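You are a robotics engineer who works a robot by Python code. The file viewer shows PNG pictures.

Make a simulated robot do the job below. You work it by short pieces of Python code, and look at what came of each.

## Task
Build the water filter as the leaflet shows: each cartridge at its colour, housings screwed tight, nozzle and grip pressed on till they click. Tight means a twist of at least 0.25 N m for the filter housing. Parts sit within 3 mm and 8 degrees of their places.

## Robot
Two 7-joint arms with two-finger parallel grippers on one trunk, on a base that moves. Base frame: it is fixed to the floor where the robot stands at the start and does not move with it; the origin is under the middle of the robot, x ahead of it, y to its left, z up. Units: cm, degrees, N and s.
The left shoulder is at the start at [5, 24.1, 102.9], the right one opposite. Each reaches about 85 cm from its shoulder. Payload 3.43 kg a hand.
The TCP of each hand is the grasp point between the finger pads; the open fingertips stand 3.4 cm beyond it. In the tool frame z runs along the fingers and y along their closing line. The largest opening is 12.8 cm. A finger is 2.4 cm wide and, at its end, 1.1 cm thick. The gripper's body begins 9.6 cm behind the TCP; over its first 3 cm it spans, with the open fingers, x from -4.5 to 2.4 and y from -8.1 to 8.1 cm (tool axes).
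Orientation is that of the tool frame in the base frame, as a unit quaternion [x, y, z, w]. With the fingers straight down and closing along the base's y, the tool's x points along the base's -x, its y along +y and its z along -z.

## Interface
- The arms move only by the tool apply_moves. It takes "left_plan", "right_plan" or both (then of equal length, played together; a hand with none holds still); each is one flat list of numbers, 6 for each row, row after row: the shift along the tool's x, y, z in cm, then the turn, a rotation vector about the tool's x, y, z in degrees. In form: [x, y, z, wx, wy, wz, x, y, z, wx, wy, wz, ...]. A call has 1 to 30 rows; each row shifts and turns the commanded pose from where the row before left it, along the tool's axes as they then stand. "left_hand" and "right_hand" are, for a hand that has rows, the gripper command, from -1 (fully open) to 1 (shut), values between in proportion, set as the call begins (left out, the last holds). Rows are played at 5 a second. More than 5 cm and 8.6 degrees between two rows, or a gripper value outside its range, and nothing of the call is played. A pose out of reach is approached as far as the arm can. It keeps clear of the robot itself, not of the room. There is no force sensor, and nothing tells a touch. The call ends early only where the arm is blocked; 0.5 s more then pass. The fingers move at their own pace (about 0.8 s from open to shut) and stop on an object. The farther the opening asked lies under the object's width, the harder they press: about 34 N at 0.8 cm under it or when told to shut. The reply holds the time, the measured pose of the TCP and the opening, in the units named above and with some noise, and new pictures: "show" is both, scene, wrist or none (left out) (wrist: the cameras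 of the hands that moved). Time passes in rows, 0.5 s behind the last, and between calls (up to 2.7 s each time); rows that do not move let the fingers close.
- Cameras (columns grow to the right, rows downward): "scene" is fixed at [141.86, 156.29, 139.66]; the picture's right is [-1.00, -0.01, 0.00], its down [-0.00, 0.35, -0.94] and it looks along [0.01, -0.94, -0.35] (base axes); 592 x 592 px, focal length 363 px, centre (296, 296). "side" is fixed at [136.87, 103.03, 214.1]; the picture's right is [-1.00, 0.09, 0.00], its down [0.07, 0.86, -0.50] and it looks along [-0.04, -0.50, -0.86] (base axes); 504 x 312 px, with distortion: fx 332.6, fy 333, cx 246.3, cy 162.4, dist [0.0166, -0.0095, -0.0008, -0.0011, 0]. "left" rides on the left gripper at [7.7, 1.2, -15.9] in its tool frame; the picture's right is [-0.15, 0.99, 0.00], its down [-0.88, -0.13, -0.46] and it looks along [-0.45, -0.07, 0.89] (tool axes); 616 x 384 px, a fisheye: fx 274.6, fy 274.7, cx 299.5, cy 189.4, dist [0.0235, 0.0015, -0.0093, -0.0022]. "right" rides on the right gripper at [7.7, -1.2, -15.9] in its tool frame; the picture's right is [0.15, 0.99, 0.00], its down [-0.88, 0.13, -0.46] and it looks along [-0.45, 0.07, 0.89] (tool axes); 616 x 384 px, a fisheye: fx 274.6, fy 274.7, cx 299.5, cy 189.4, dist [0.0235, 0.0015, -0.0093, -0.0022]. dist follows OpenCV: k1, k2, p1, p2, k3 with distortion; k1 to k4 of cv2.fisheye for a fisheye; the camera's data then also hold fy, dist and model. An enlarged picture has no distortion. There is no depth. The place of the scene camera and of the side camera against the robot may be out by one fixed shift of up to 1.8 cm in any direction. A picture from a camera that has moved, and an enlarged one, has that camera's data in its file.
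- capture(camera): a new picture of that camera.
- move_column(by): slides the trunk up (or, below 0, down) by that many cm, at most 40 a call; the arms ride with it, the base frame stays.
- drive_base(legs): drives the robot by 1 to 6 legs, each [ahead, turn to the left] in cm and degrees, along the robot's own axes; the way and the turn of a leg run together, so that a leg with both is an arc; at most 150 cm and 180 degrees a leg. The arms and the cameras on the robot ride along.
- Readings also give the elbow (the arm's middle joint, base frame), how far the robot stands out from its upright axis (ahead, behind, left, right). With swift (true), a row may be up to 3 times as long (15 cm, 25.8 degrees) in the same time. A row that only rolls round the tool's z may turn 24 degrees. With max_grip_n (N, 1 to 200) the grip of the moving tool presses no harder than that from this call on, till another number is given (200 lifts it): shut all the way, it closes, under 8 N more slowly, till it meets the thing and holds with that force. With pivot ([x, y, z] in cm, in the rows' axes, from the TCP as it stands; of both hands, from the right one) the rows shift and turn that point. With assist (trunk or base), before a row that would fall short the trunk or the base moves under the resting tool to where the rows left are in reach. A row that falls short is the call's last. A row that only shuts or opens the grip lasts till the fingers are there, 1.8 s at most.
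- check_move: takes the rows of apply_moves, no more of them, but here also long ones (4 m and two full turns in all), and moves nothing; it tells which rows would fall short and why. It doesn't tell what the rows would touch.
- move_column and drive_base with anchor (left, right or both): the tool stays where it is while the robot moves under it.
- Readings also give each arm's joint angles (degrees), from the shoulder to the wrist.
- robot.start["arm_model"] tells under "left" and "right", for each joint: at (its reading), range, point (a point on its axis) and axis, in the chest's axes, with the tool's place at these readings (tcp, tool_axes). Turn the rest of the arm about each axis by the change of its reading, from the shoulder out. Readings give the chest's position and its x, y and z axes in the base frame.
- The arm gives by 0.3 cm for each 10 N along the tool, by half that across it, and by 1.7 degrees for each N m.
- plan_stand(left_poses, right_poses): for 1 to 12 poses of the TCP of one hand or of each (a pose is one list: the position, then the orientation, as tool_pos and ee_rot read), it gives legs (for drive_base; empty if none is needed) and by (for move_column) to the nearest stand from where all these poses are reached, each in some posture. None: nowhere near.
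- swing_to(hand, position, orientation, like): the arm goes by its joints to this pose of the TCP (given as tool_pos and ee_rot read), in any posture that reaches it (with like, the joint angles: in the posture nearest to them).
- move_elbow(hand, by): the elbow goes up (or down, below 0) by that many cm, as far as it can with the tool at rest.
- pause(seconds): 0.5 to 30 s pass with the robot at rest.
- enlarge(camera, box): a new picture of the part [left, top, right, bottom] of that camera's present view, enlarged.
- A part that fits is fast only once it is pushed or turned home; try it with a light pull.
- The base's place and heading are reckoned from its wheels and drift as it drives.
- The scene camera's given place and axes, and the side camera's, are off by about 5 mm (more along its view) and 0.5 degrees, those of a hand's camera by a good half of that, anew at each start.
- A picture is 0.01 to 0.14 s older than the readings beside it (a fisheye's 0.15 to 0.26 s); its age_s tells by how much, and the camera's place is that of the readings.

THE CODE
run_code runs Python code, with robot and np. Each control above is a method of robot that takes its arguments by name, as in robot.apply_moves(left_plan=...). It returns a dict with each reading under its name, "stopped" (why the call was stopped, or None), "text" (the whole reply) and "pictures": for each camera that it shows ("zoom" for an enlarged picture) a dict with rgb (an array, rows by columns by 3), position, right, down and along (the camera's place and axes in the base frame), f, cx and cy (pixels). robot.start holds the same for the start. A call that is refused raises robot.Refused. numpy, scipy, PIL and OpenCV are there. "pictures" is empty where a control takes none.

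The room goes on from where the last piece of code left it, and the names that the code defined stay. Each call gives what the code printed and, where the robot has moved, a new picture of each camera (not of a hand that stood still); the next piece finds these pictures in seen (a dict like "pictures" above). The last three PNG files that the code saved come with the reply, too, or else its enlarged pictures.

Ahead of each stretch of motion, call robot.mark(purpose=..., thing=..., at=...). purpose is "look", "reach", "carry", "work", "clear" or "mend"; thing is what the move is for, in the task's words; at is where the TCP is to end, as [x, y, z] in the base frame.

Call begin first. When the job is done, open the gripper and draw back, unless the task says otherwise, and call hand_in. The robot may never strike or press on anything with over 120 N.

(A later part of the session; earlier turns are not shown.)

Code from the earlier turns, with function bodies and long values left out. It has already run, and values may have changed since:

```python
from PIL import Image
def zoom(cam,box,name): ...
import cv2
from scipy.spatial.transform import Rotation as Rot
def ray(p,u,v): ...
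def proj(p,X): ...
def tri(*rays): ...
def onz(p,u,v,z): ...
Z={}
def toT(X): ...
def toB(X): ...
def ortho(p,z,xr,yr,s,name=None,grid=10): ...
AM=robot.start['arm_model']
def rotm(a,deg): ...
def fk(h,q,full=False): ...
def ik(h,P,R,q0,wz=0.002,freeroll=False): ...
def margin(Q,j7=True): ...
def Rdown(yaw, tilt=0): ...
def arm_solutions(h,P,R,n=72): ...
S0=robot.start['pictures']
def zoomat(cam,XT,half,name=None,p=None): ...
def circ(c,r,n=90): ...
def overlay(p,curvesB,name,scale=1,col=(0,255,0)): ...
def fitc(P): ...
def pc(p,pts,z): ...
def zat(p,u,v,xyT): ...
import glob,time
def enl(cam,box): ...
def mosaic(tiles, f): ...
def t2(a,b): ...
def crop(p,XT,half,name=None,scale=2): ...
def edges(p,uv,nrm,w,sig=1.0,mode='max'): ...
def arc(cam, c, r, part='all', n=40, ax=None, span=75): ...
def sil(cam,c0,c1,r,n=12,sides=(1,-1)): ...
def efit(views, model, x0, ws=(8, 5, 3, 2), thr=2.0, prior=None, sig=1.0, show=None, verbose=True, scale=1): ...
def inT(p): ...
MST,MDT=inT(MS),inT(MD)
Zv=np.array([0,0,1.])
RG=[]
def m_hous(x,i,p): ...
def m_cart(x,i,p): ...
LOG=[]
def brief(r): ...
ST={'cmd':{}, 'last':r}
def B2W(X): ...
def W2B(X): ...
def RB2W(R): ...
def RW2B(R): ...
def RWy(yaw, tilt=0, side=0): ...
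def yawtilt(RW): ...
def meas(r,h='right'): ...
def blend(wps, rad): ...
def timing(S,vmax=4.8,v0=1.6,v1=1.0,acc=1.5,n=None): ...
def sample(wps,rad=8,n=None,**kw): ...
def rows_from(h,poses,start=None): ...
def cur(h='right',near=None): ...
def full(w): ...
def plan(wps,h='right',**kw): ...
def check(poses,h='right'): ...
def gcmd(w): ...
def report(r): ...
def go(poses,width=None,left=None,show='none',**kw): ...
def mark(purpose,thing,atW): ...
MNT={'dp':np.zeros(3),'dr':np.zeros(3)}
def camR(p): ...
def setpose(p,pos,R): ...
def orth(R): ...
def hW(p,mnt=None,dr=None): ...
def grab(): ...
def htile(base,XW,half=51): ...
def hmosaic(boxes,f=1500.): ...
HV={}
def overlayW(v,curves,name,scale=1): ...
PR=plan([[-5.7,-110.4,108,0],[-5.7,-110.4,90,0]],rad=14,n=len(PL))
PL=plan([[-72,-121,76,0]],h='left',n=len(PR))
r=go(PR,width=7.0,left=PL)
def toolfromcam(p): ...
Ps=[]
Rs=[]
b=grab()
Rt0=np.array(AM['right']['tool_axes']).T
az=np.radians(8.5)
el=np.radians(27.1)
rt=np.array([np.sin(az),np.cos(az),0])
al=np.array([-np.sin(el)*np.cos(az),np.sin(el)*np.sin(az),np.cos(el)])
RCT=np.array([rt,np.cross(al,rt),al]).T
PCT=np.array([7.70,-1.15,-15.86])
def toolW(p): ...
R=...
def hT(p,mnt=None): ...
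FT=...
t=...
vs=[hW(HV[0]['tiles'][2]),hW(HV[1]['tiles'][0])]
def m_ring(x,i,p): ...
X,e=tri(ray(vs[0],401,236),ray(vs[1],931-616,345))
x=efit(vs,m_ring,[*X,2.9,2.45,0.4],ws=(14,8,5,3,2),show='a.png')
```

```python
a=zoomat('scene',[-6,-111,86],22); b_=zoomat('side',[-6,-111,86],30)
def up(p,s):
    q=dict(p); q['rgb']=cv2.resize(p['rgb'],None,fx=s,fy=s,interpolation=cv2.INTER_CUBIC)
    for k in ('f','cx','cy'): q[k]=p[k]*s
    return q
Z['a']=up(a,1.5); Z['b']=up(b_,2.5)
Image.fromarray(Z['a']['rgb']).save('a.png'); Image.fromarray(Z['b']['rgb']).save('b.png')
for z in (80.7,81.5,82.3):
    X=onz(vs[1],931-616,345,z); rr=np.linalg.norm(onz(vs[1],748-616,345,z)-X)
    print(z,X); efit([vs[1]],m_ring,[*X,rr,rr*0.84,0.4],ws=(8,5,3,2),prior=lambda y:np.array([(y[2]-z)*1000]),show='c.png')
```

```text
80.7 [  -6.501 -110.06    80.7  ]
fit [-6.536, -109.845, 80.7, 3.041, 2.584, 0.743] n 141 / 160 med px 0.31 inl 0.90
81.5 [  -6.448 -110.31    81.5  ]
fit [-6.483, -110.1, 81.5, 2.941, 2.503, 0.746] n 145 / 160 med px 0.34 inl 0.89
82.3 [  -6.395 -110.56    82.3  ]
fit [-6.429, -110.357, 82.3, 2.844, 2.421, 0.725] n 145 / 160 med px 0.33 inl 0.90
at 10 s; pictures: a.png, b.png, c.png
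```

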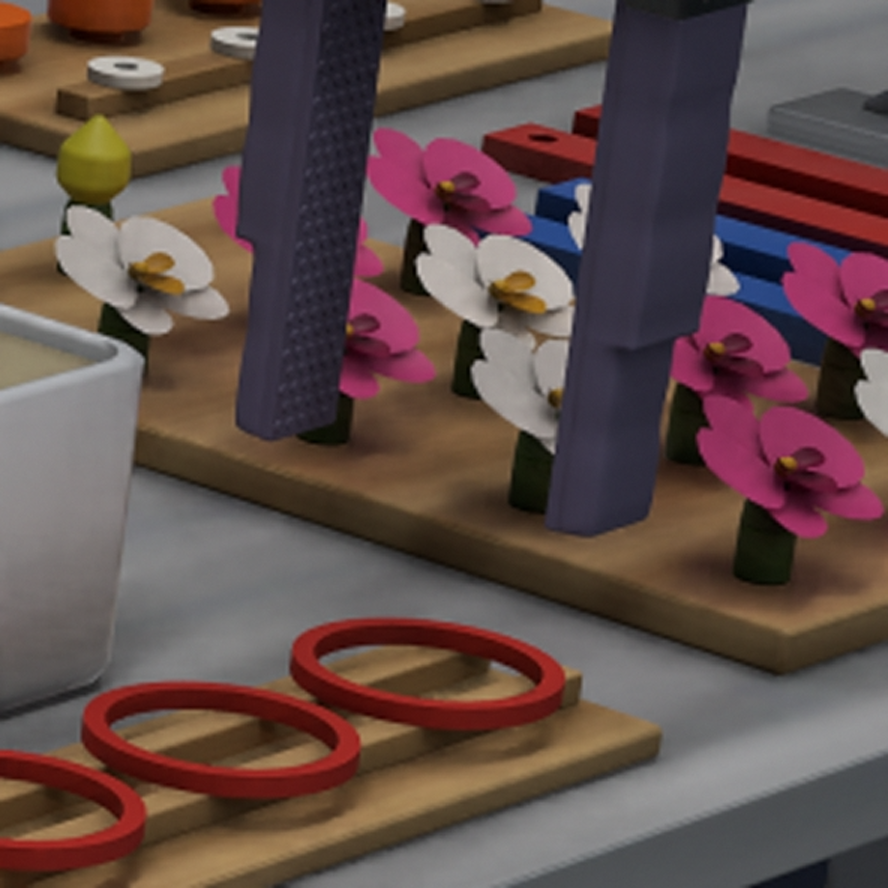

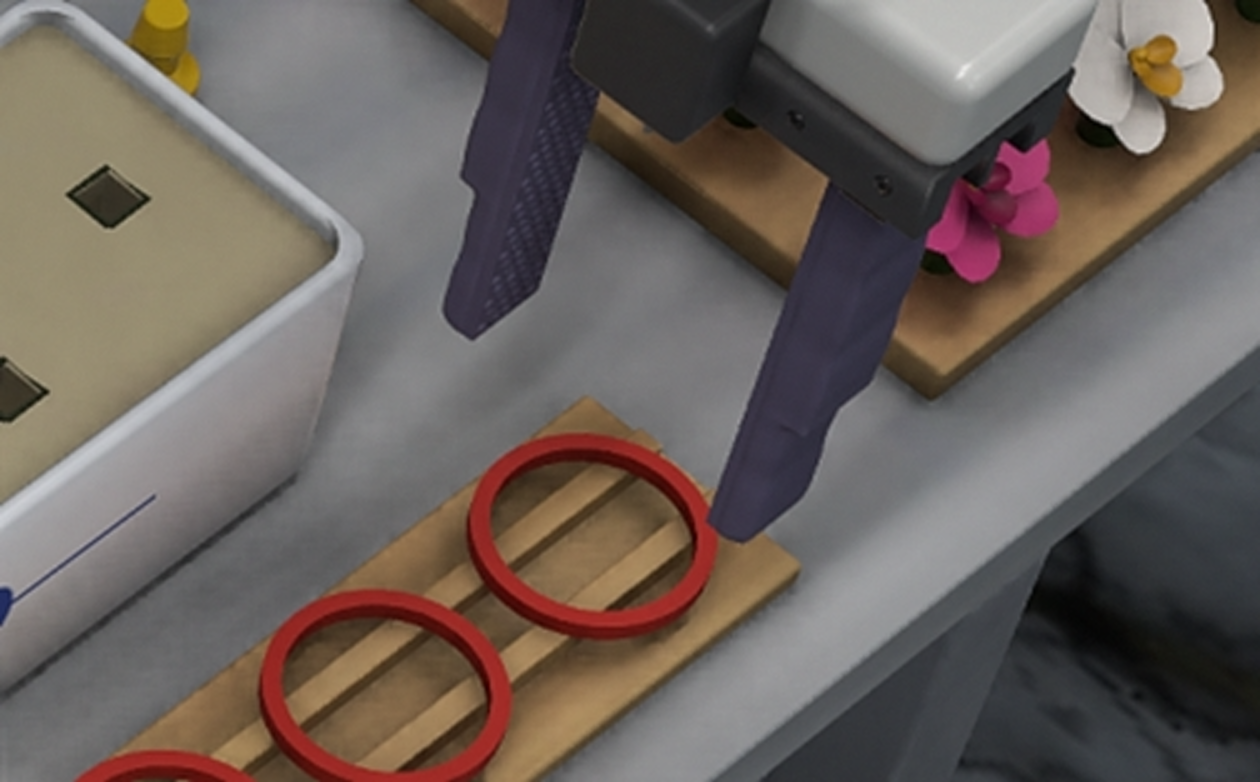

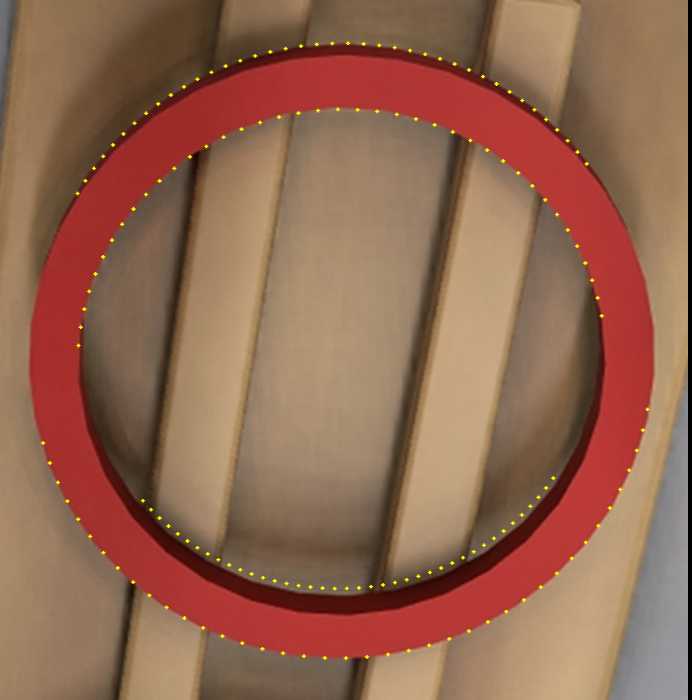

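```python
def redv(p):
    q=dict(p); im=p['rgb'].astype(np.float32)
    f=(im[...,0]-im[...,1])/(im[...,0]+im[...,1]+6)
    f=np.clip((f-0.18)/0.3,0,1)*255
    q['rgb']=np.dstack([f,f,f]).astype(np.uint8); return q
for z in (80.7,81.5,82.3):
    X=onz(vs[1],931-616,342,z); rr=np.linalg.norm(onz(vs[1],748-616,345,z)-X)
    efit([redv(vs[1])],m_ring,[*X,rr,rr*0.84,0.45],ws=(20,12,8,5,3,2),prior=lambda y:np.array([(y[2]-z)*1000]),show='c.png',thr=10)
A,Bv=inT(Z['a']),inT(Z['b'])
for a,b in [((274,440),(475,340)),((338,422),(540,287)),((548,527),(709,521))]:
    print('tip',tri(ray(A,*a),ray(Bv,*b)))
def m_ring2(x,i,p):
    y=np.array(x[:6]).copy()
    if i==1: y[:3]=y[:3]+x[6]*np.array([0.3,0.95,0])
    return m_ring(y,i,p)
for k in range(5): efit([redv(MST),redv(MDT)],m_ring2,[*RG[k][:3],2.9,2.45,0.5,0],ws=(6,4,3,2,2),thr=10,show='a.png')
x=efit([redv(A),redv(Bv)],m_ring2,[-6.1,-111.3,80.6,2.9,2.45,0.5,0],ws=(16,10,6,4),thr=5,sig=2,show='b.png')
```

```text
fit [-6.533, -109.866, 80.7, 3.054, 2.572, 0.496] n 160 / 160 med px 0.17 inl 0.97
fit [-6.479, -110.122, 81.5, 2.956, 2.49, 0.48] n 160 / 160 med px 0.17 inl 0.97
fit [-6.425, -110.379, 82.3, 2.859, 2.408, 0.464] n 160 / 160 med px 0.17 inl 0.97
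tip (array([  -2.292, -110.079,   85.16 ]), [0.09900028077108308, 0.09900028077108002])
tip (array([  -2.191, -112.539,   85.069]), [0.08953267479029539, 0.08953267479027488])
tip (array([  -9.562, -110.082,   85.167]), [0.1132615928590523, 0.11326159285906011])
fit [-5.885, -82.613, 80.961, 2.94, 2.479, 0.484, -0.172] n 316 / 320 med px 0.19 inl 0.91
fit [-6.068, -89.361, 80.892, 2.945, 2.472, 0.471, -0.192] n 312 / 320 med px 0.16 inl 0.94
fit [-6.12, -96.474, 80.834, 2.945, 2.473, 0.468, -0.212] n 315 / 320 med px 0.16 inl 0.95
fit [-6.176, -103.776, 80.756, 2.958, 2.461, 0.442, -0.239] n 318 / 320 med px 0.19 inl 0.94
fit [-6.215, -111.121, 80.652, 2.967, 2.452, 0.4, -0.25] n 318 / 320 med px 0.20 inl 0.95
fit [-6.19, -111.124, 80.673, 2.956, 2.471, 0.458, -0.262] n 315 / 320 med px 0.46 inl 0.78
at 10 s; pictures: c.png, a.png, b.png
```

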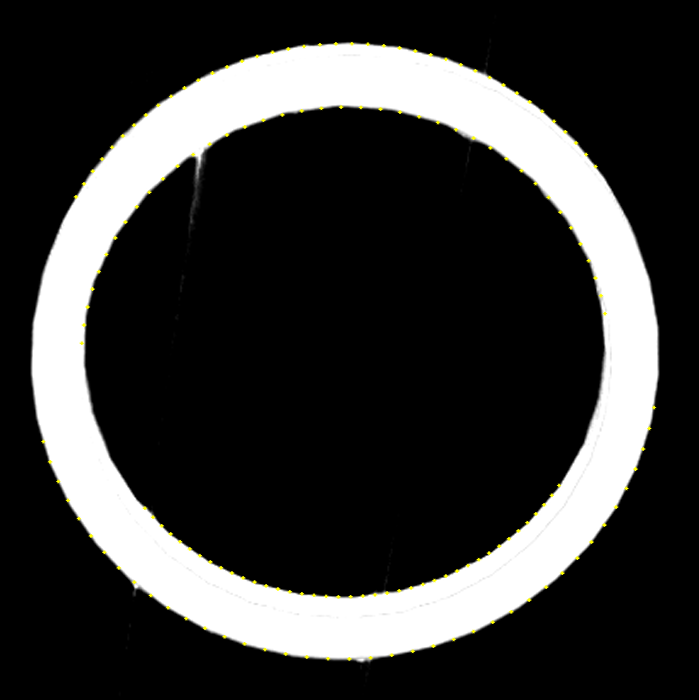

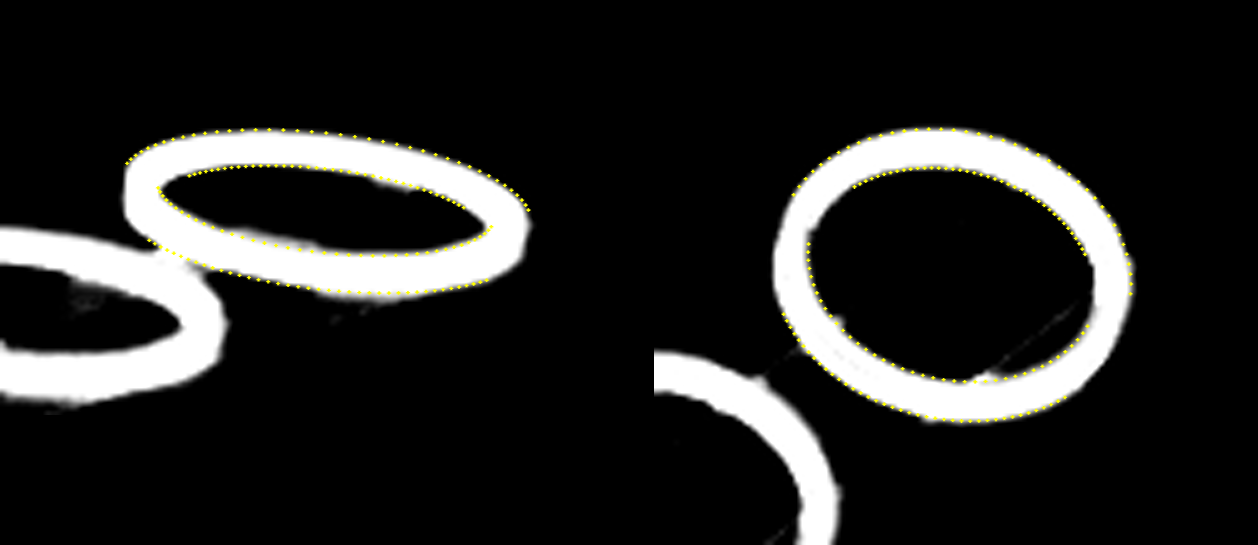

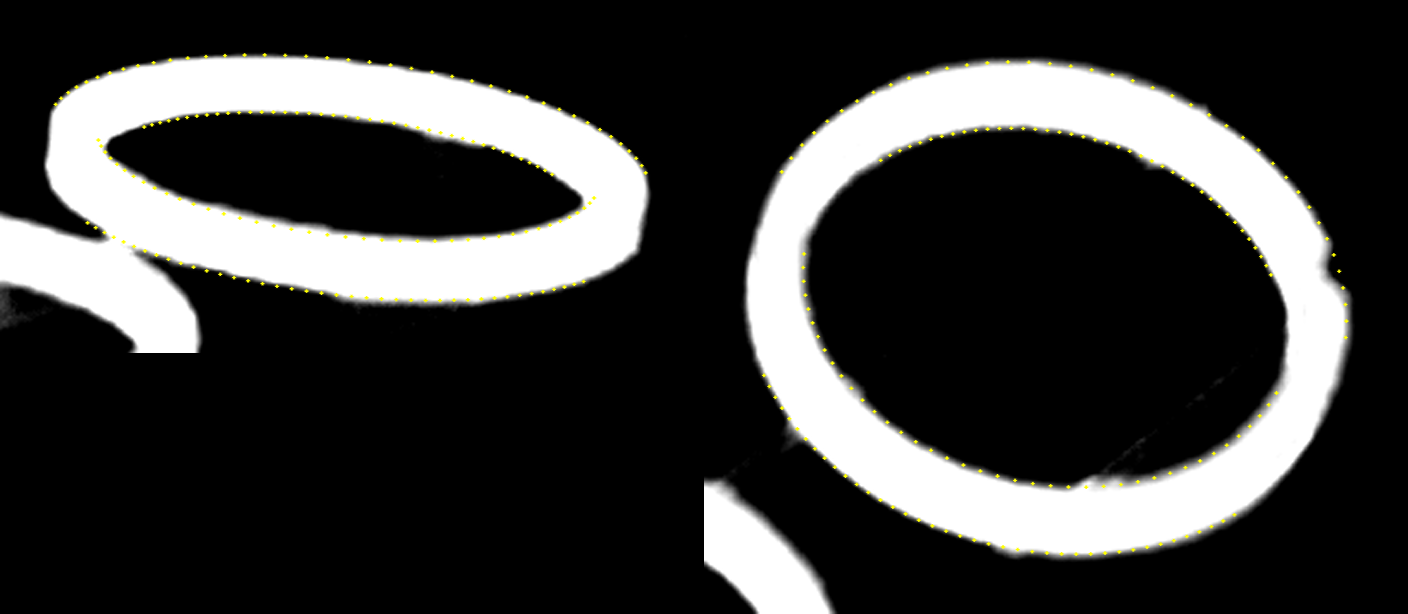

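```python
MNT['dp']=RCT.T@np.array([0.11,-0.165,-0.1])
RO,RI,RH=2.9,2.445,0.47
def now():
    b=grab(); t,R=toolW(b); e=yawtilt(R); c=cur(); e[0]+=360*np.round((c[3]-e[0])/360)
    print('now',t,e,'| -cmd',t-c[:3],e-c[3:]); return b,t,R
x=efit([redv(hW(HV[1]['tiles'][0]))],lambda x,i,p:m_ring([*x,RO,RI,RH],i,p),[-6.3,-110.4,82],ws=(20,12,8,5,3,2),thr=10)
b,t,R=now()
tgt=np.array([x[0],x[1],81.99-RH+3.4])
c=cur(); goal=c.copy(); goal[:3]+=tgt-t
print(tgt,goal)
mark('reach','O-ring',tgt)
r=go(plan([[*goal[:2],goal[2]+2.5,0],goal],rad=1.2,vmax=2,v0=1,v1=0.5,acc=0.7))
b,t,R=now()
```

```text
fit [-6.283, -110.378, 82.054] n 160 / 160 med px 0.18 inl 0.96
now [  -5.99  -110.237   89.869] [ 0.039 -0.152 -0.027] | -cmd [-0.29   0.163 -0.131] [ 0.039 -0.152 -0.027]
[  -6.283 -110.378   84.92 ] [  -5.993 -110.541   85.051    0.      -0.       0.   ]
t 11.0 stopped: None 
 tcp [  -6.178 -110.336   84.76 ] [ 0.113 -0.036 -0.109] | meas-cmd [-0.185  0.206 -0.291] [ 0.113 -0.036 -0.109] | w 6.98
 q [85.2, 67.1, -108.7, 112.6, -101.1, 69.7, -132.1] elbow [  13.444 -130.422  119.24 ] chest [ -38.55 -149.21  121.15]
now [  -5.985 -110.437   84.829] [ 0.014 -0.061 -0.146] | -cmd [ 0.009  0.104 -0.222] [ 0.014 -0.061 -0.146]
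at 11 s; pictures: scene, right, side
```

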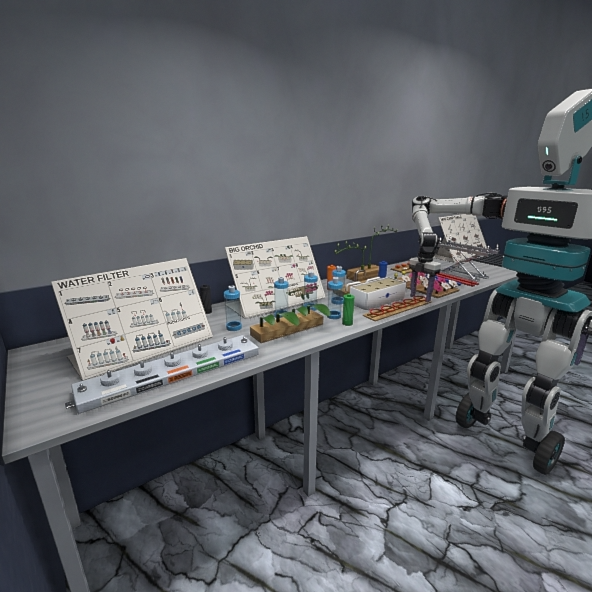

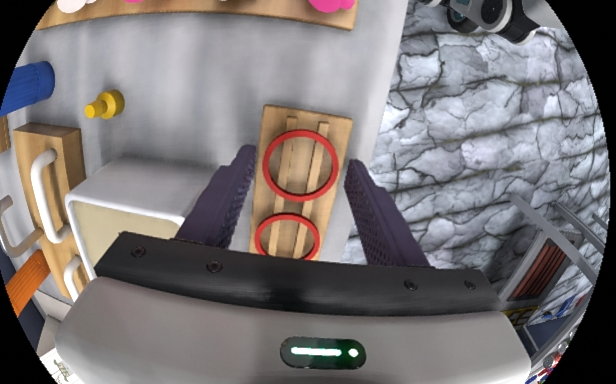

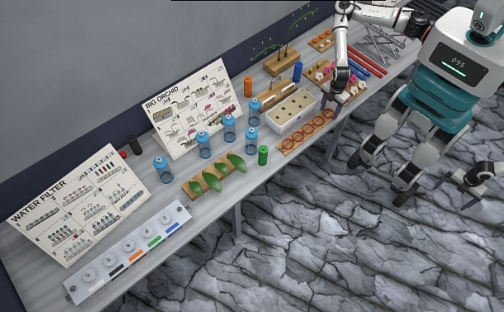

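```python
def m_ringT(x,i,p,ro=None):
    # ring in the tool frame; x[:3]=centre of the top face
    c=np.array(x[:3]); cam=p['position']; ax=-Zv if len(x)<5 else np.array([x[3],x[4],-1.])
    ax=ax/np.linalg.norm(ax)
    return [arc(cam,c,RO,'far',ax=ax,span=60),arc(cam,c,RI,'near',ax=ax,span=80),arc(cam,c-ax*RH,RO,'near',ax=ax,span=55),arc(cam,c-ax*RH,RI,'far',ax=ax,span=55)]
HV[2]=dict(raw=b,tiles=[enl('right',[248,112,352,216])],read=LOG[-1])
x1=efit([redv(hT(HV[1]['tiles'][0]))],m_ringT,[0.15,0.29,7.85],ws=(20,12,8,5,3,2),thr=10)
x2=efit([redv(hT(HV[2]['tiles'][0]))],m_ringT,[0,0.2,2.9],ws=(25,12,8,5,3,2),thr=10)
Image.fromarray(HV[2]['tiles'][0]['rgb']).save('a.png')
Z['a']=up(zoomat('scene',[-6,-111,82],18),1.5); Image.fromarray(Z['a']['rgb']).save('b.png')
def fkW(rd):
    T,R=fk('right',rd['right_joint angles']); C=np.array(rd['chest axes']).T
    return B2W(np.array(rd['chest position'])+C@T),yawtilt(RB2W(C@R))
for rd in LOG[-3:]: print(fkW(rd),B2W(rd['right_tool_pos']))
```

```text
fit [0.124, 0.296, 7.799] n 160 / 160 med px 0.18 inl 0.96
fit [-0.074, -0.047, 3.145] n 155 / 160 med px 0.28 inl 0.97
(array([ -27.217, -113.822,  125.093]), array([0.009, 0.005, 0.012])) [ -27.23  -114.004  125.07 ]
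(array([  -5.686, -110.132,   89.933]), array([ 0.091, -0.089, -0.118])) [  -5.715 -110.082   89.78 ]
(array([  -5.997, -110.32 ,   84.898]), array([-0.06 , -0.145, -0.116])) [  -6.178 -110.336   84.76 ]
at 11 s; pictures: a.png, b.png
```

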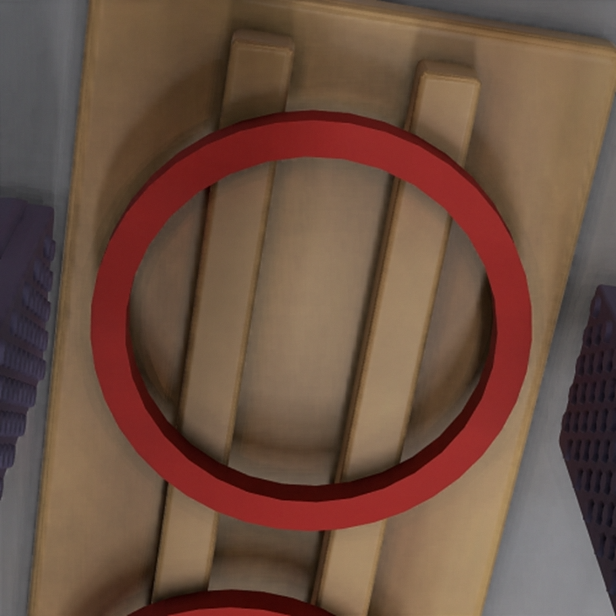

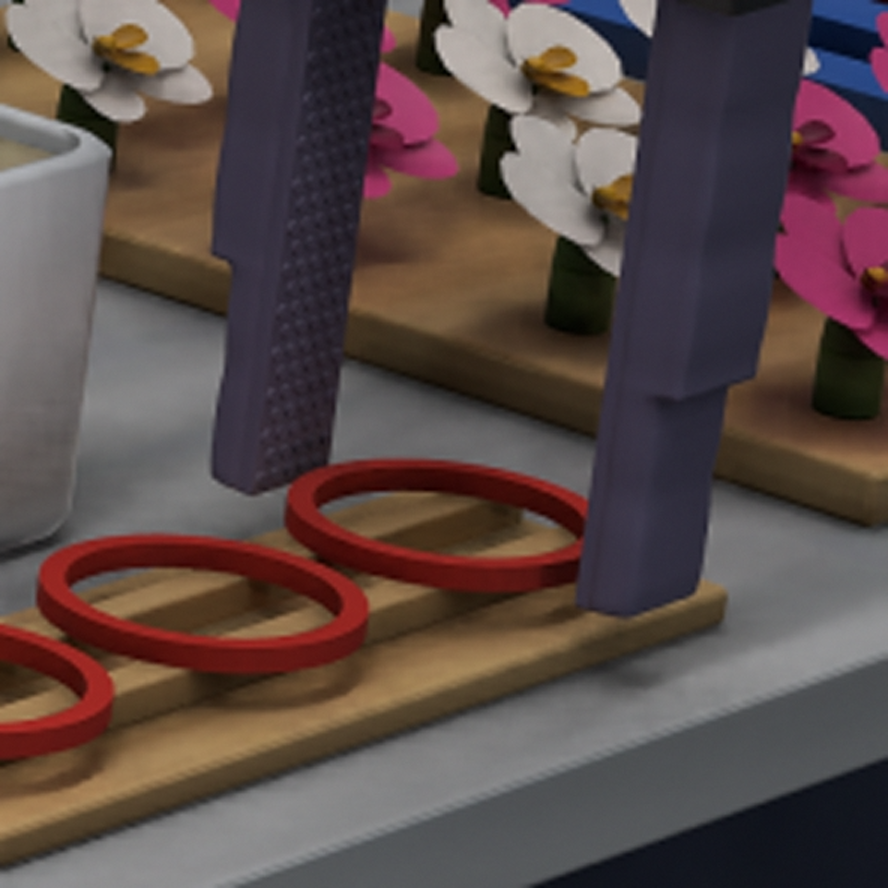

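```python
Z['b']=up(zoomat('side',[-6,-111,82],24),2.5); Image.fromarray(Z['b']['rgb']).save('b.png')
A2=inT(Z['a'])
def zatT(p,u,v,xy):
    o,d=ray(p,u,v); t=(np.array(xy)-o[:2])@d[:2]/(d[:2]@d[:2]); return o+t*d
print(zatT(A,274,440,[-2.29,-110.08]),zatT(A2,252,495,[-2.6,-110.25]))
print(zatT(A,548,527,[-9.56,-110.08]),zatT(A2,578,604,[-9.87,-110.25]))
b2=grab(); print(b2['position'],b['position'],b2['age_s'])
for t in (HV[1]['tiles'][0],HV[2]['tiles'][0]): print(t['f'],t['cx'],t['cy'],t['position'])
for p,x0 in ((HV[1]['raw'],x1),(b2,x2),(b,x2)): efit([redv(hT(p))],m_ringT,x0,ws=(3,2,2),thr=10,sig=0.7)
t3=enl('right',[230,90,380,240]); efit([redv(hT(t3))],m_ringT,x2,ws=(8,5,3,2),thr=10);
Image.fromarray(t3['rgb']).save('c.png')
```

```text
[  -2.211 -110.024   85.145] [  -2.468 -110.157   80.123]
[  -9.469 -110.021   85.148] [  -9.779 -110.191   80.17 ]
[ 81.82  -4.66 100.7 ] [ 81.82  -4.66 100.7 ] 0.248
1572.4 286.0 601.0 [ 82.02  -4.55 105.75]
1568.6 304.5 459.8 [ 81.82  -4.66 100.7 ]
fit [0.13, 0.286, 7.831] n 160 / 160 med px 0.24 inl 1.00
fit [-0.072, -0.06, 3.155] n 160 / 160 med px 0.21 inl 1.00
fit [-0.072, -0.06, 3.157] n 160 / 160 med px 0.22 inl 1.00
fit [-0.076, -0.045, 3.142] n 158 / 160 med px 0.17 inl 0.96
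at 11 s; pictures: b.png, c.png
```

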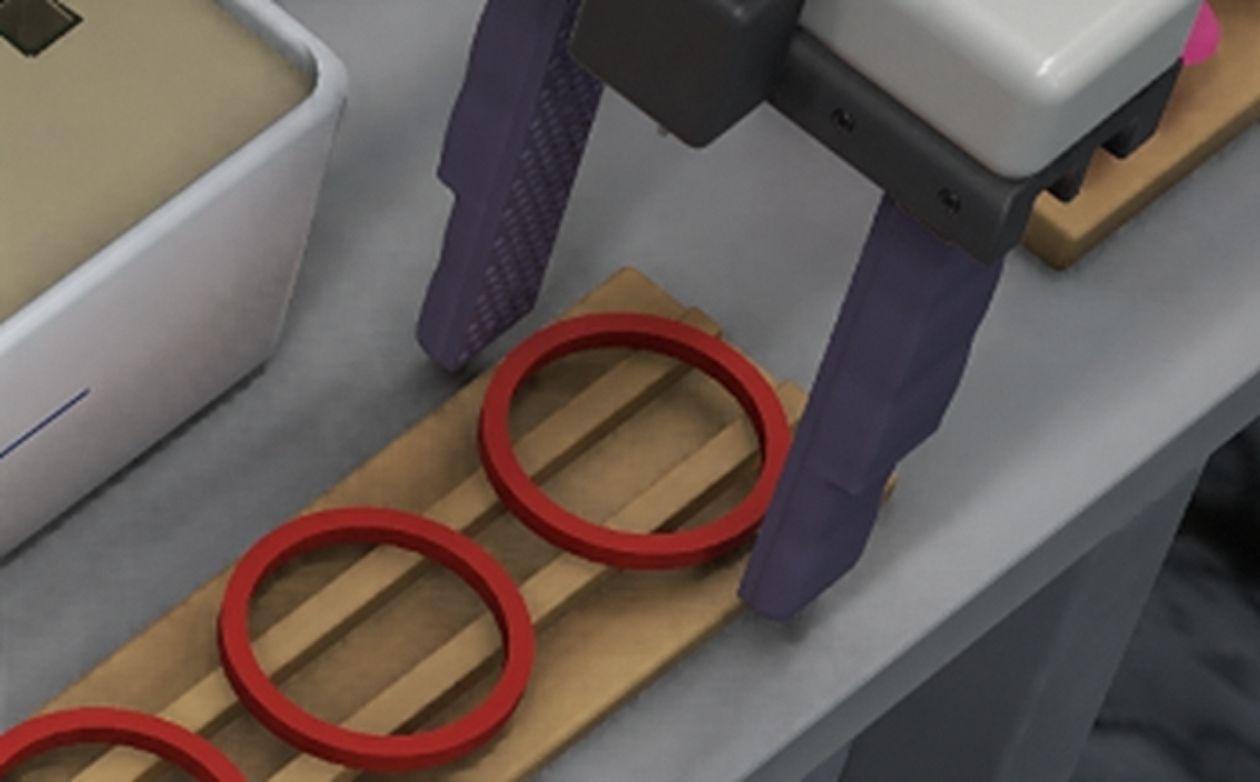

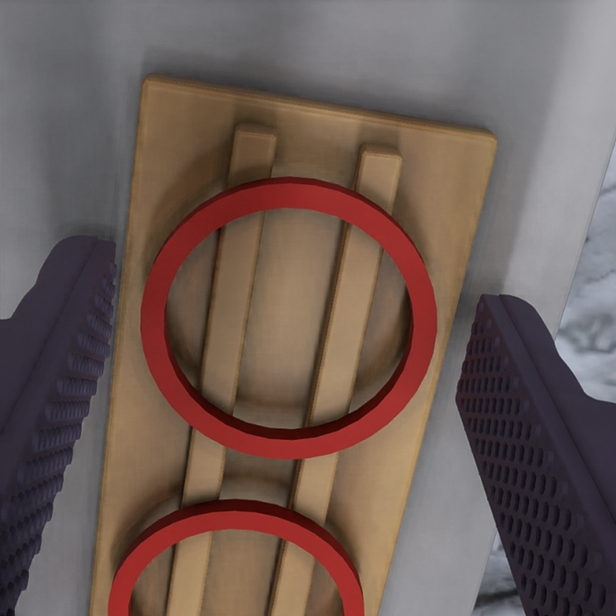

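```python
def hold(n=1): return np.array([cur()]*n)
r=go(hold(1),width=0,max_grip_n=20)
print(r['text'][:200])
b,t,R=now()
t3=enl('right',[248,112,352,216]); x3=efit([redv(hT(t3))],m_ringT,x2,ws=(16,8,5,3,2),thr=10);
Image.fromarray(t3['rgb']).save('a.png')
```

```text
t 12.2 stopped: None 
 tcp [  -6.186 -110.33    84.76 ] [ 0.113 -0.036 -0.109] | meas-cmd [-0.193  0.212 -0.291] [ 0.113 -0.036 -0.109] | w 5.71
 q [85.2, 67.1, -108.7, 112.6, -101.2, 69.7, -132.1] elbow [  13.444 -130.422  119.24 ] chest [ -38.556 -149.218  121.15 ]
t: 12.2
left_tool_pos: [39.26, 47.44, 75.95]
left_ee_rot: [-0.315, 0.949, 0.0, -0.001]
left_gripper_width: 12.81
left_joint angles: [69.8, 74.6, -115.6, 122.3, -122.9, 56.8, -120.9]
left_elbow: [16.07
now [  -5.978 -110.437   84.832] [ 0.019 -0.038 -0.142] | -cmd [ 0.015  0.104 -0.219] [ 0.019 -0.038 -0.142]
fit [-0.032, 0.008, 2.68] n 155 / 160 med px 0.58 inl 0.79
at 12 s; pictures: scene, right, side, a.png
```

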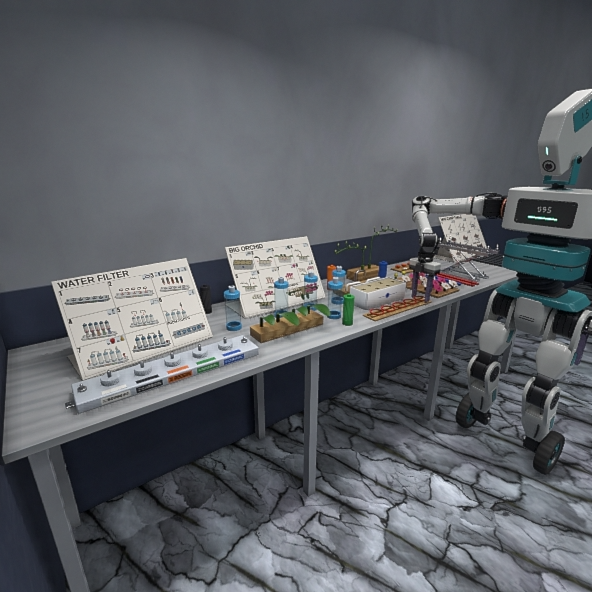

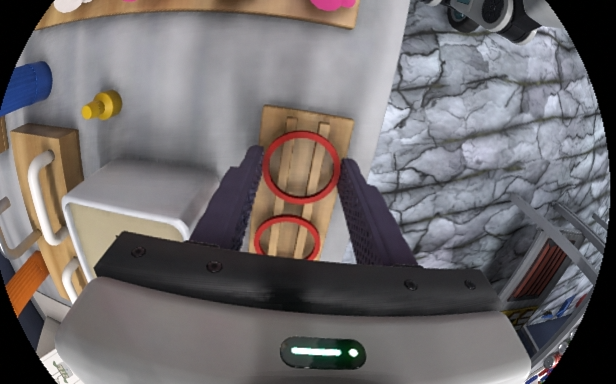

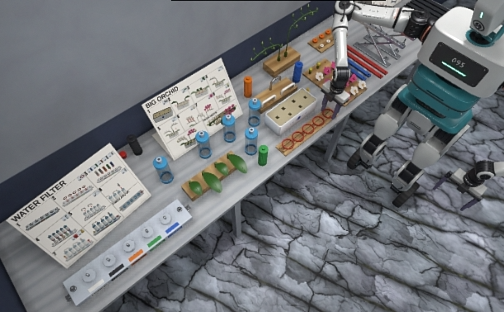

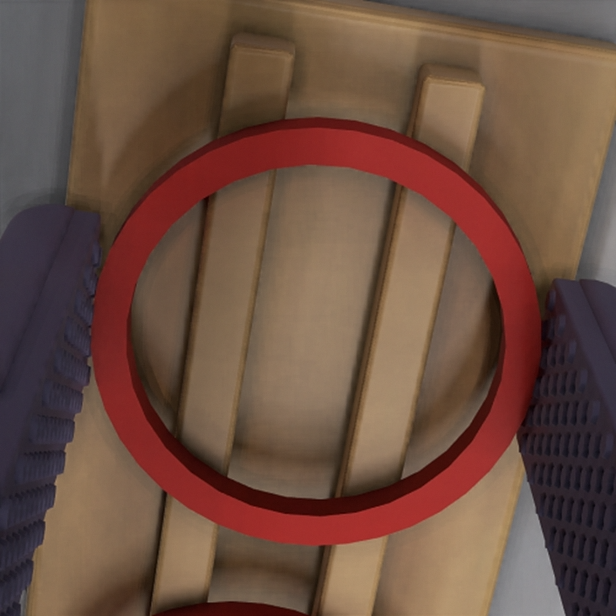

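```python
RO,RI,RH=2.94,2.478,0.48
x3=efit([redv(hT(t3))],m_ringT,x3,ws=(8,5,3,2),thr=10);
def settle(P,n=1): return np.vstack([P]+[P[-1:]]*n)
mark('carry','O-ring',[0,-17,88.2])
c=cur()
P=plan([[c[0],c[1],93,0],[-0.3,-103.5,104,0]],rad=7,v0=1.2,v1=1.5)
print(len(P),check(P))
r=go(P)
def sim(wps,yc,**kw):
    # test a path as if the robot stood at table y=yc
    y0=B2W(ST['last']['chest position'])[1]
    P=plan([[w[0],w[1]-yc+y0,*w[2:]] for w in wps],**kw)
    return len(P),check(P)
for yc in (-63,-58):
  for yaw in (-180,):
    print(yc,yaw,sim([[0,-17,100,0],[14,-45,106,-60],[14,-72,106,-120],[-6,-103.5,102,yaw],[-6,-103.5,85,yaw]],yc,rad=12))
```

```text
fit [-0.14, 0.025, 2.935] n 155 / 160 med px 0.57 inl 0.79
7 every row is in reach
t 14.5 stopped: None 
 tcp [  -0.335 -103.377  103.98 ] [ 0.113 -0.036 -0.109] | meas-cmd [-0.035  0.123 -0.02 ] [ 0.113 -0.036 -0.109] | w 5.71
 q [106.5, 65.7, -99.5, 96.0, -82.8, 95.0, -150.0] elbow [  12.801 -130.03   124.64 ] chest [ -38.647 -149.274  120.89 ]
-63 -180 (28, 'right hand would fall short: row 13, 14, 15, 16, 17, 18, 19, 20, 21, 22, 23, 24, 25, 26, 27 (row 13: joint 2, 6 at its end (1 is at the shoulder); short by 3.5 cm and 7.0 degrees; another posture of the arm reaches the last pose; with assist the robot looks for a place from which the rows are in reach)')
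-58 -180 (29, 'right hand would fall short: row 12, 13, 14, 15, 16, 17, 18, 19, 20, 21, 22, 23, 24, 25, 26, 27, 28, 29 (row 12: joint 2, 6 at its end (1 is at the shoulder); short by 1.9 cm and 4.0 degrees; another posture of the arm reaches the last pose; with assist the robot looks for a place from which the rows are in reach)')
at 15 s; pictures: scene, right, side
```

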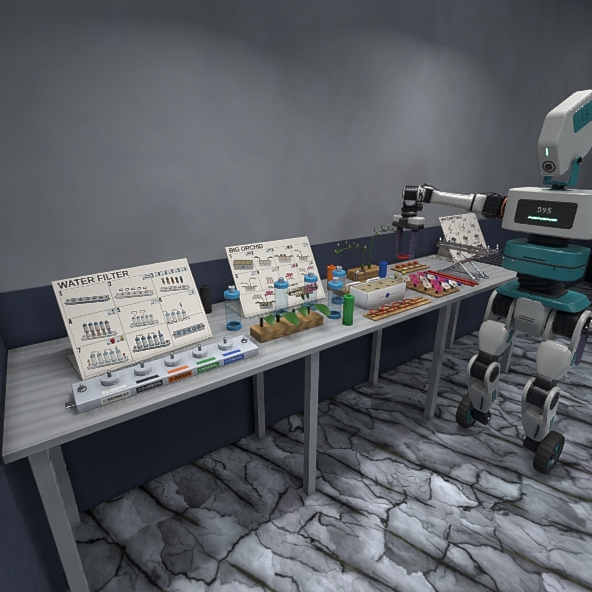

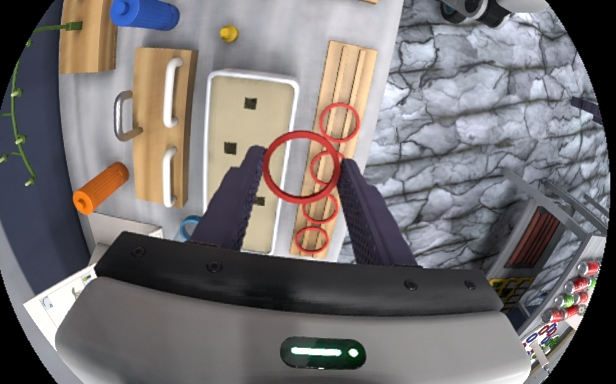

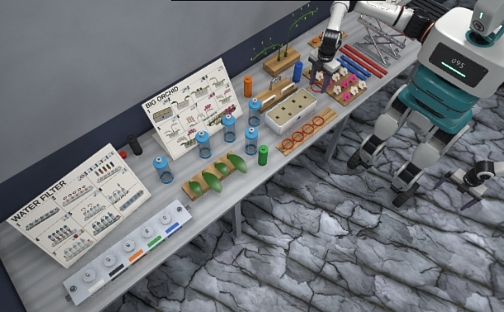

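```python
def simR(wps,**kw):
    # waypoints in the robot's own frame (x ahead, y left)
    c=B2W(ST['last']['chest position'])
    P=plan([[c[0]-w[1],c[1]+w[0],*w[2:]] for w in wps],**kw)
    s=check(P); return len(P),s[:170]
t0=time.time()
for ymid in (-53,-62,-72):
  for z in (102,95):
    print(ymid,z,simR([[25,ymid,z,-50],[-15,ymid,z,-120],[-41,-33,z,-180],[-41,-33,85,-180]],rad=14))
print(time.time()-t0)
for P,yaw in (([-41,-33,85-121],-180),([-30,-50,103-121],-150),([-5,-60,103-121],-110)):
    Q=arm_solutions('right',P,Rdown(yaw),48); m=margin(Q); Q=Q[(m>3)&(Q[:,5]>0)]
    print(P); print(np.round(Q))
```

```text
-53 102 (27, 'right hand would fall short: row 12, 13, 14, 15, 16, 17, 18, 19, 20, 21, 22, 23, 24, 25, 26, 27 (row 12: joint 2, 6 at its end (1 is at the shoulder); short by 3.9 cm and')
-53 95 (26, 'right hand would fall short: row 12, 13, 14, 15, 16, 17 (row 12: joint 2 at its end (1 is at the shoulder); short by 4.2 cm and 7.0 degrees; another posture of the arm re')
-62 102 (28, 'right hand would fall short: row 13, 14, 15, 16, 17, 18, 19, 20, 21, 22, 23, 24, 25, 26, 27 (row 13: joint 2, 6 at its end (1 is at the shoulder); short by 1.2 cm and 2.0')
-62 95 (27, 'right hand would fall short: row 17, 18, 19, 20, 21, 22, 24, 25, 26 (row 17: joint 2, 7 at its end (1 is at the shoulder); short by 1.3 cm and 2.0 degrees; another postur')
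-72 102 (31, 'right hand would fall short: row 9, 10, 11, 12, 13, 14, 15, 16 (row 9: joint 2, 6 at its end (1 is at the shoulder); short by 4.5 cm and 8.0 degrees; another posture of t')
-72 95 (30, 'right hand would fall short: row 22, 23, 24, 25, 26, 27, 28, 29 (row 22: joint 2, 3, 7 at its end (1 is at the shoulder); short by 1.4 cm and 1.0 degrees; another posture')
2.952096700668335
[-41, -33, -36]
[[ -45.  -17.  139.   83. -139.  108. -142.]
 [ -45.   41. -140.   83.  125.   99.  156.]
 [ -49.   45. -131.   83.  119.   95.  154.]
 [ -55.   47. -121.   83.  113.   91.  151.]
 [ -62.   50. -110.   83.  108.   86.  150.]
 [ 139.  143.   32.   83.  131.  103.  159.]
 [ 135.  139.   40.   83.  125.   99.  156.]
 [ 131.  135.   49.   83.  119.   95.  154.]
 [ 125.  133.   59.   83.  113.   91.  151.]
 [ 118.  130.   70.   83.  108.   86.  150.]
 [ 111.  129.   81.   83.  102.   81.  148.]
 [ 103.  129.   93.   83.   97.   76.  147.]
 [  96.  130.  104.   83.   91.   71.  147.]
 [  89.  131.  115.   83.   86.   66.  147.]
 [  82.  134.  126.   83.   80.   61.  148.]
 [  77.  137.  135.   83.   74.   56.  149.]
 [  73.  141.  143.   83.   67.   51.  151.]]
[-30, -50, -18]
[[129. 101.  35.  96.  95. 107. 137.]
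 [102.  98.  66.  96.  90. 102. 137.]
 [ 60.  98. 114.  96.  86.  96. 137.]]
[-5, -60, -18]
[[  79.   53.   83.  111.   90.  107.  126.]
 [  89.   52.   80.  111.   86.  100.  127.]
 [  99.   50.   77.  111.   82.   94.  127.]
 [ 108.   49.   74.  111.   78.   88.  128.]
 [ 117.   47.   72.  111.   74.   82.  130.]
 [ 125.   45.   70.  111.   70.   76.  132.]
 [ 133.   43.   69.  111.   65.   70.  134.]
 [ 141.   41.   68.  111.   59.   64.  138.]
 [ 148.   38.   68.  111.   53.   59.  142.]
 [ 155.   36.   68.  111.   47.   54.  146.]
 [ 162.   34.   68.  111.   39.   50.  152.]
 [ -55.  135. -110.  111.   70.   76.  132.]
 [ -47.  137. -111.  111.   65.   70.  134.]
 [ -39.  139. -112.  111.   59.   64.  138.]
 [ -32.  142. -112.  111.   53.   59.  142.]
 [ -25.  144. -112.  111.   47.   54.  146.]]
at 15 s; pictures: scene, side
```

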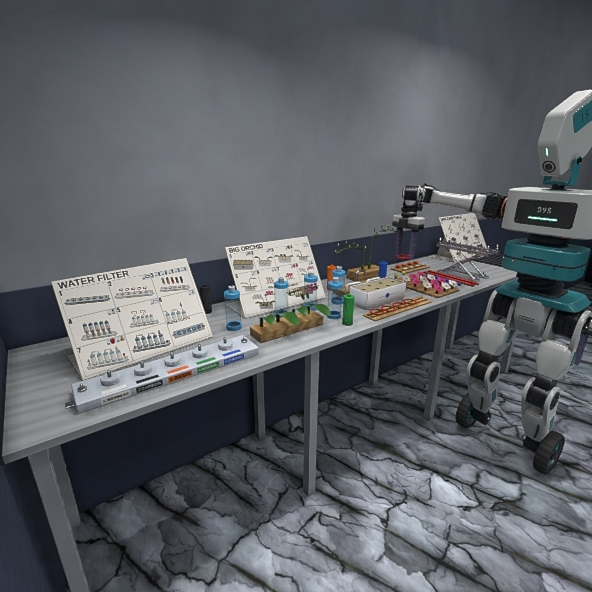

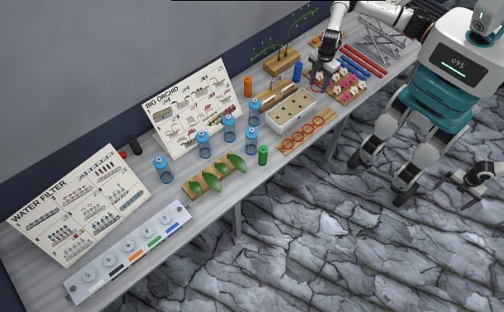

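```python
HV[3]=dict(raw=grab(),tiles=[enl('right',[x,y,x+102,y+102]) for x,y in [(185,0),(290,20),(195,65),(100,45),(100,125),(290,150)]],read=LOG[-1])
def drive(d,turn=0):
    r0=ST['last']; c0=np.array(r0['robot x, y, heading'],float)
    r=robot.drive_base(legs=[[round(float(d),2),round(float(turn),2)]]); c1=np.array(r['robot x, y, heading'],float)
    Rz=Rot.from_euler('z',c1[2]-c0[2],degrees=True).as_matrix()
    for h in ('left','right'):
        p,R=ST['cmd'][h]; ST['cmd'][h]=(Rz@(p-[c0[0],c0[1],0])+[c1[0],c1[1],0],Rz@R)
    print('base',c0,'->',c1,B2W([c1[0],c1[1],0])); report(r)
    if r['stopped']: print(r['text'])
    return r
mark('carry','O-ring',[0,-17,88.2])
r=drive(80)
b,t,R=now()
```

```text
base [36.69  4.36 36.6 ] -> [103.2   53.02  37.1 ] [-38.421 -66.558   0.   ]
t 18.9 stopped: None 
 tcp [ -0.785 -20.632 103.95 ] [ 0.475  0.109 -0.036] | meas-cmd [-0.695  0.124 -0.05 ] [-0.025  0.109 -0.036] | w 5.71
 q [106.5, 65.7, -99.5, 95.9, -82.8, 95.0, -150.0] elbow [ 12.764 -47.082 124.71 ] chest [-38.718 -66.823 120.9  ]
now [ -0.657 -20.616 103.935] [ 0.393 -0.02  -0.103] | -cmd [-0.566  0.14  -0.065] [-0.107 -0.02  -0.103]
at 19 s; pictures: scene, right, left, side, 138_zoom.png, 139_zoom.png, 140_zoom.png
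```

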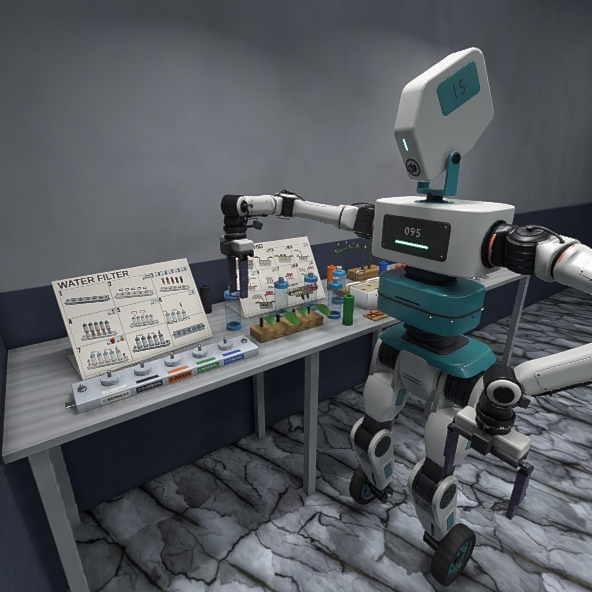

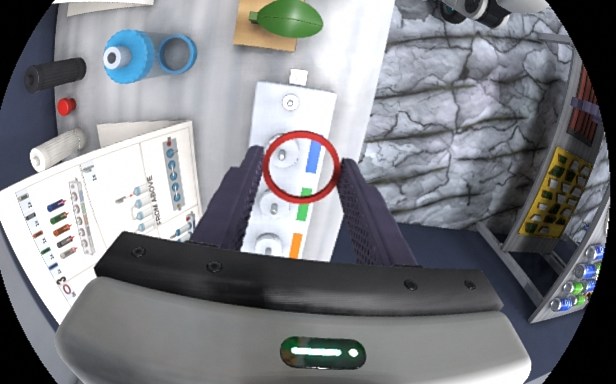

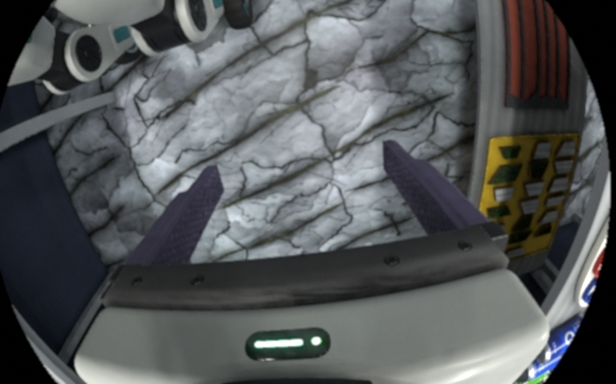

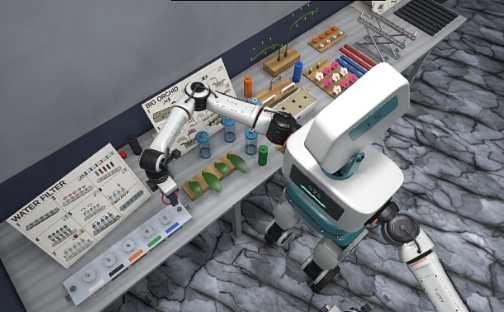

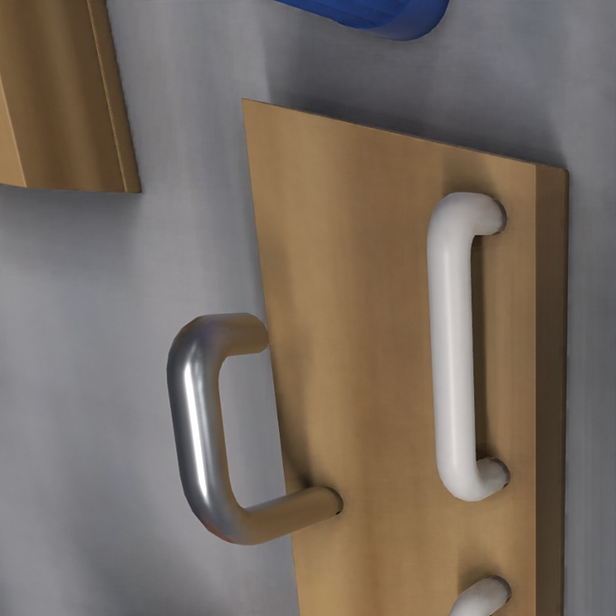

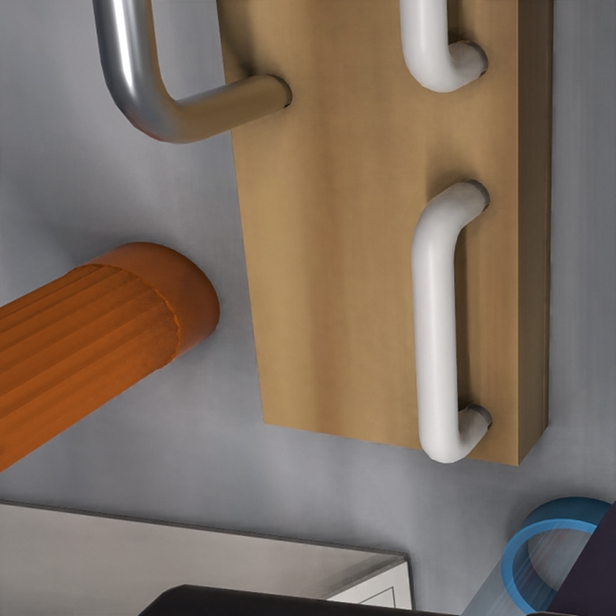

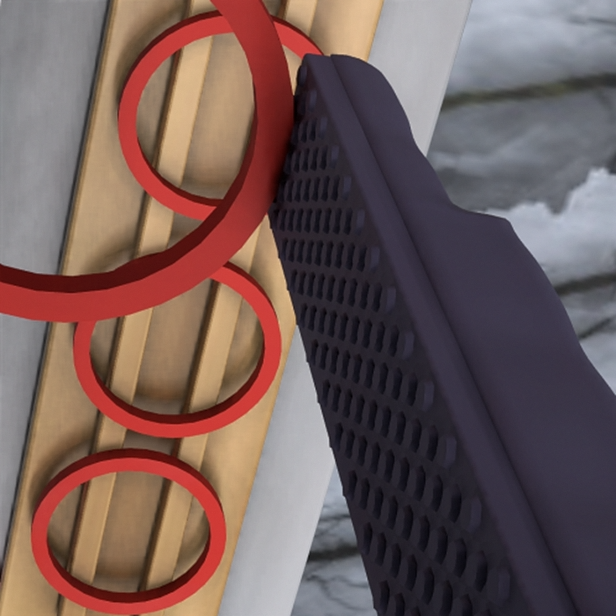

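```python
def chest2(rd):
    C=np.array(rd['chest axes']); return np.array([*rd['chest position'][:2],0.]),np.degrees(np.arctan2(C[0,1]-C[1,0],C[0,0]+C[1,1]))
# redo the command pose after the drive from the chest's readings (they are less noisy)
def shiftcmd(p0,h0,p1,h1):
    Rz=Rot.from_euler('z',h1-h0,degrees=True).as_matrix()
    for h in ('left','right'):
        p,R=ST['cmd'][h]; ST['cmd'][h]=(Rz@(p-p0)+p1,Rz@R)
a,b_=LOG[-2]['robot x, y, heading'],LOG[-1]['robot x, y, heading']
shiftcmd(np.array([b_[0],b_[1],0]),b_[2],np.array([a[0],a[1],0]),a[2])
shiftcmd(*chest2(LOG[-2]),*chest2(LOG[-1]))
def drive(d,turn=0):
    r0=ST['last']
    r=robot.drive_base(legs=[[round(float(d),2),round(float(turn),2)]])
    shiftcmd(*chest2(r0),*chest2(r))
    print('moved',np.linalg.norm(chest2(r)[0]-chest2(r0)[0]),'heading',chest2(r0)[1],'->',chest2(r)[1]); report(r)
    if r['stopped']: print(r['text'])
    return r
b,t,R=now()
HV[4]=dict(raw=b,tiles=[enl('right',[x,y,x+102,y+102]) for x,y in [(245,65),(245,115),(230,170),(100,5),(10,45),(15,100),(110,110)]],read=LOG[-1])
Image.fromarray(np.hstack([HV[4]['tiles'][i]['rgb'] for i in (0,1,2)])).save('a.png')
Image.fromarray(np.hstack([HV[4]['tiles'][i]['rgb'] for i in (3,4,5)])).save('b.png')
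```

```text
now [ -0.657 -20.616 103.935] [ 0.393 -0.02  -0.103] | -cmd [ 0.1    0.112 -0.065] [-0.089 -0.02  -0.103]
at 19 s; pictures: a.png, b.png
```

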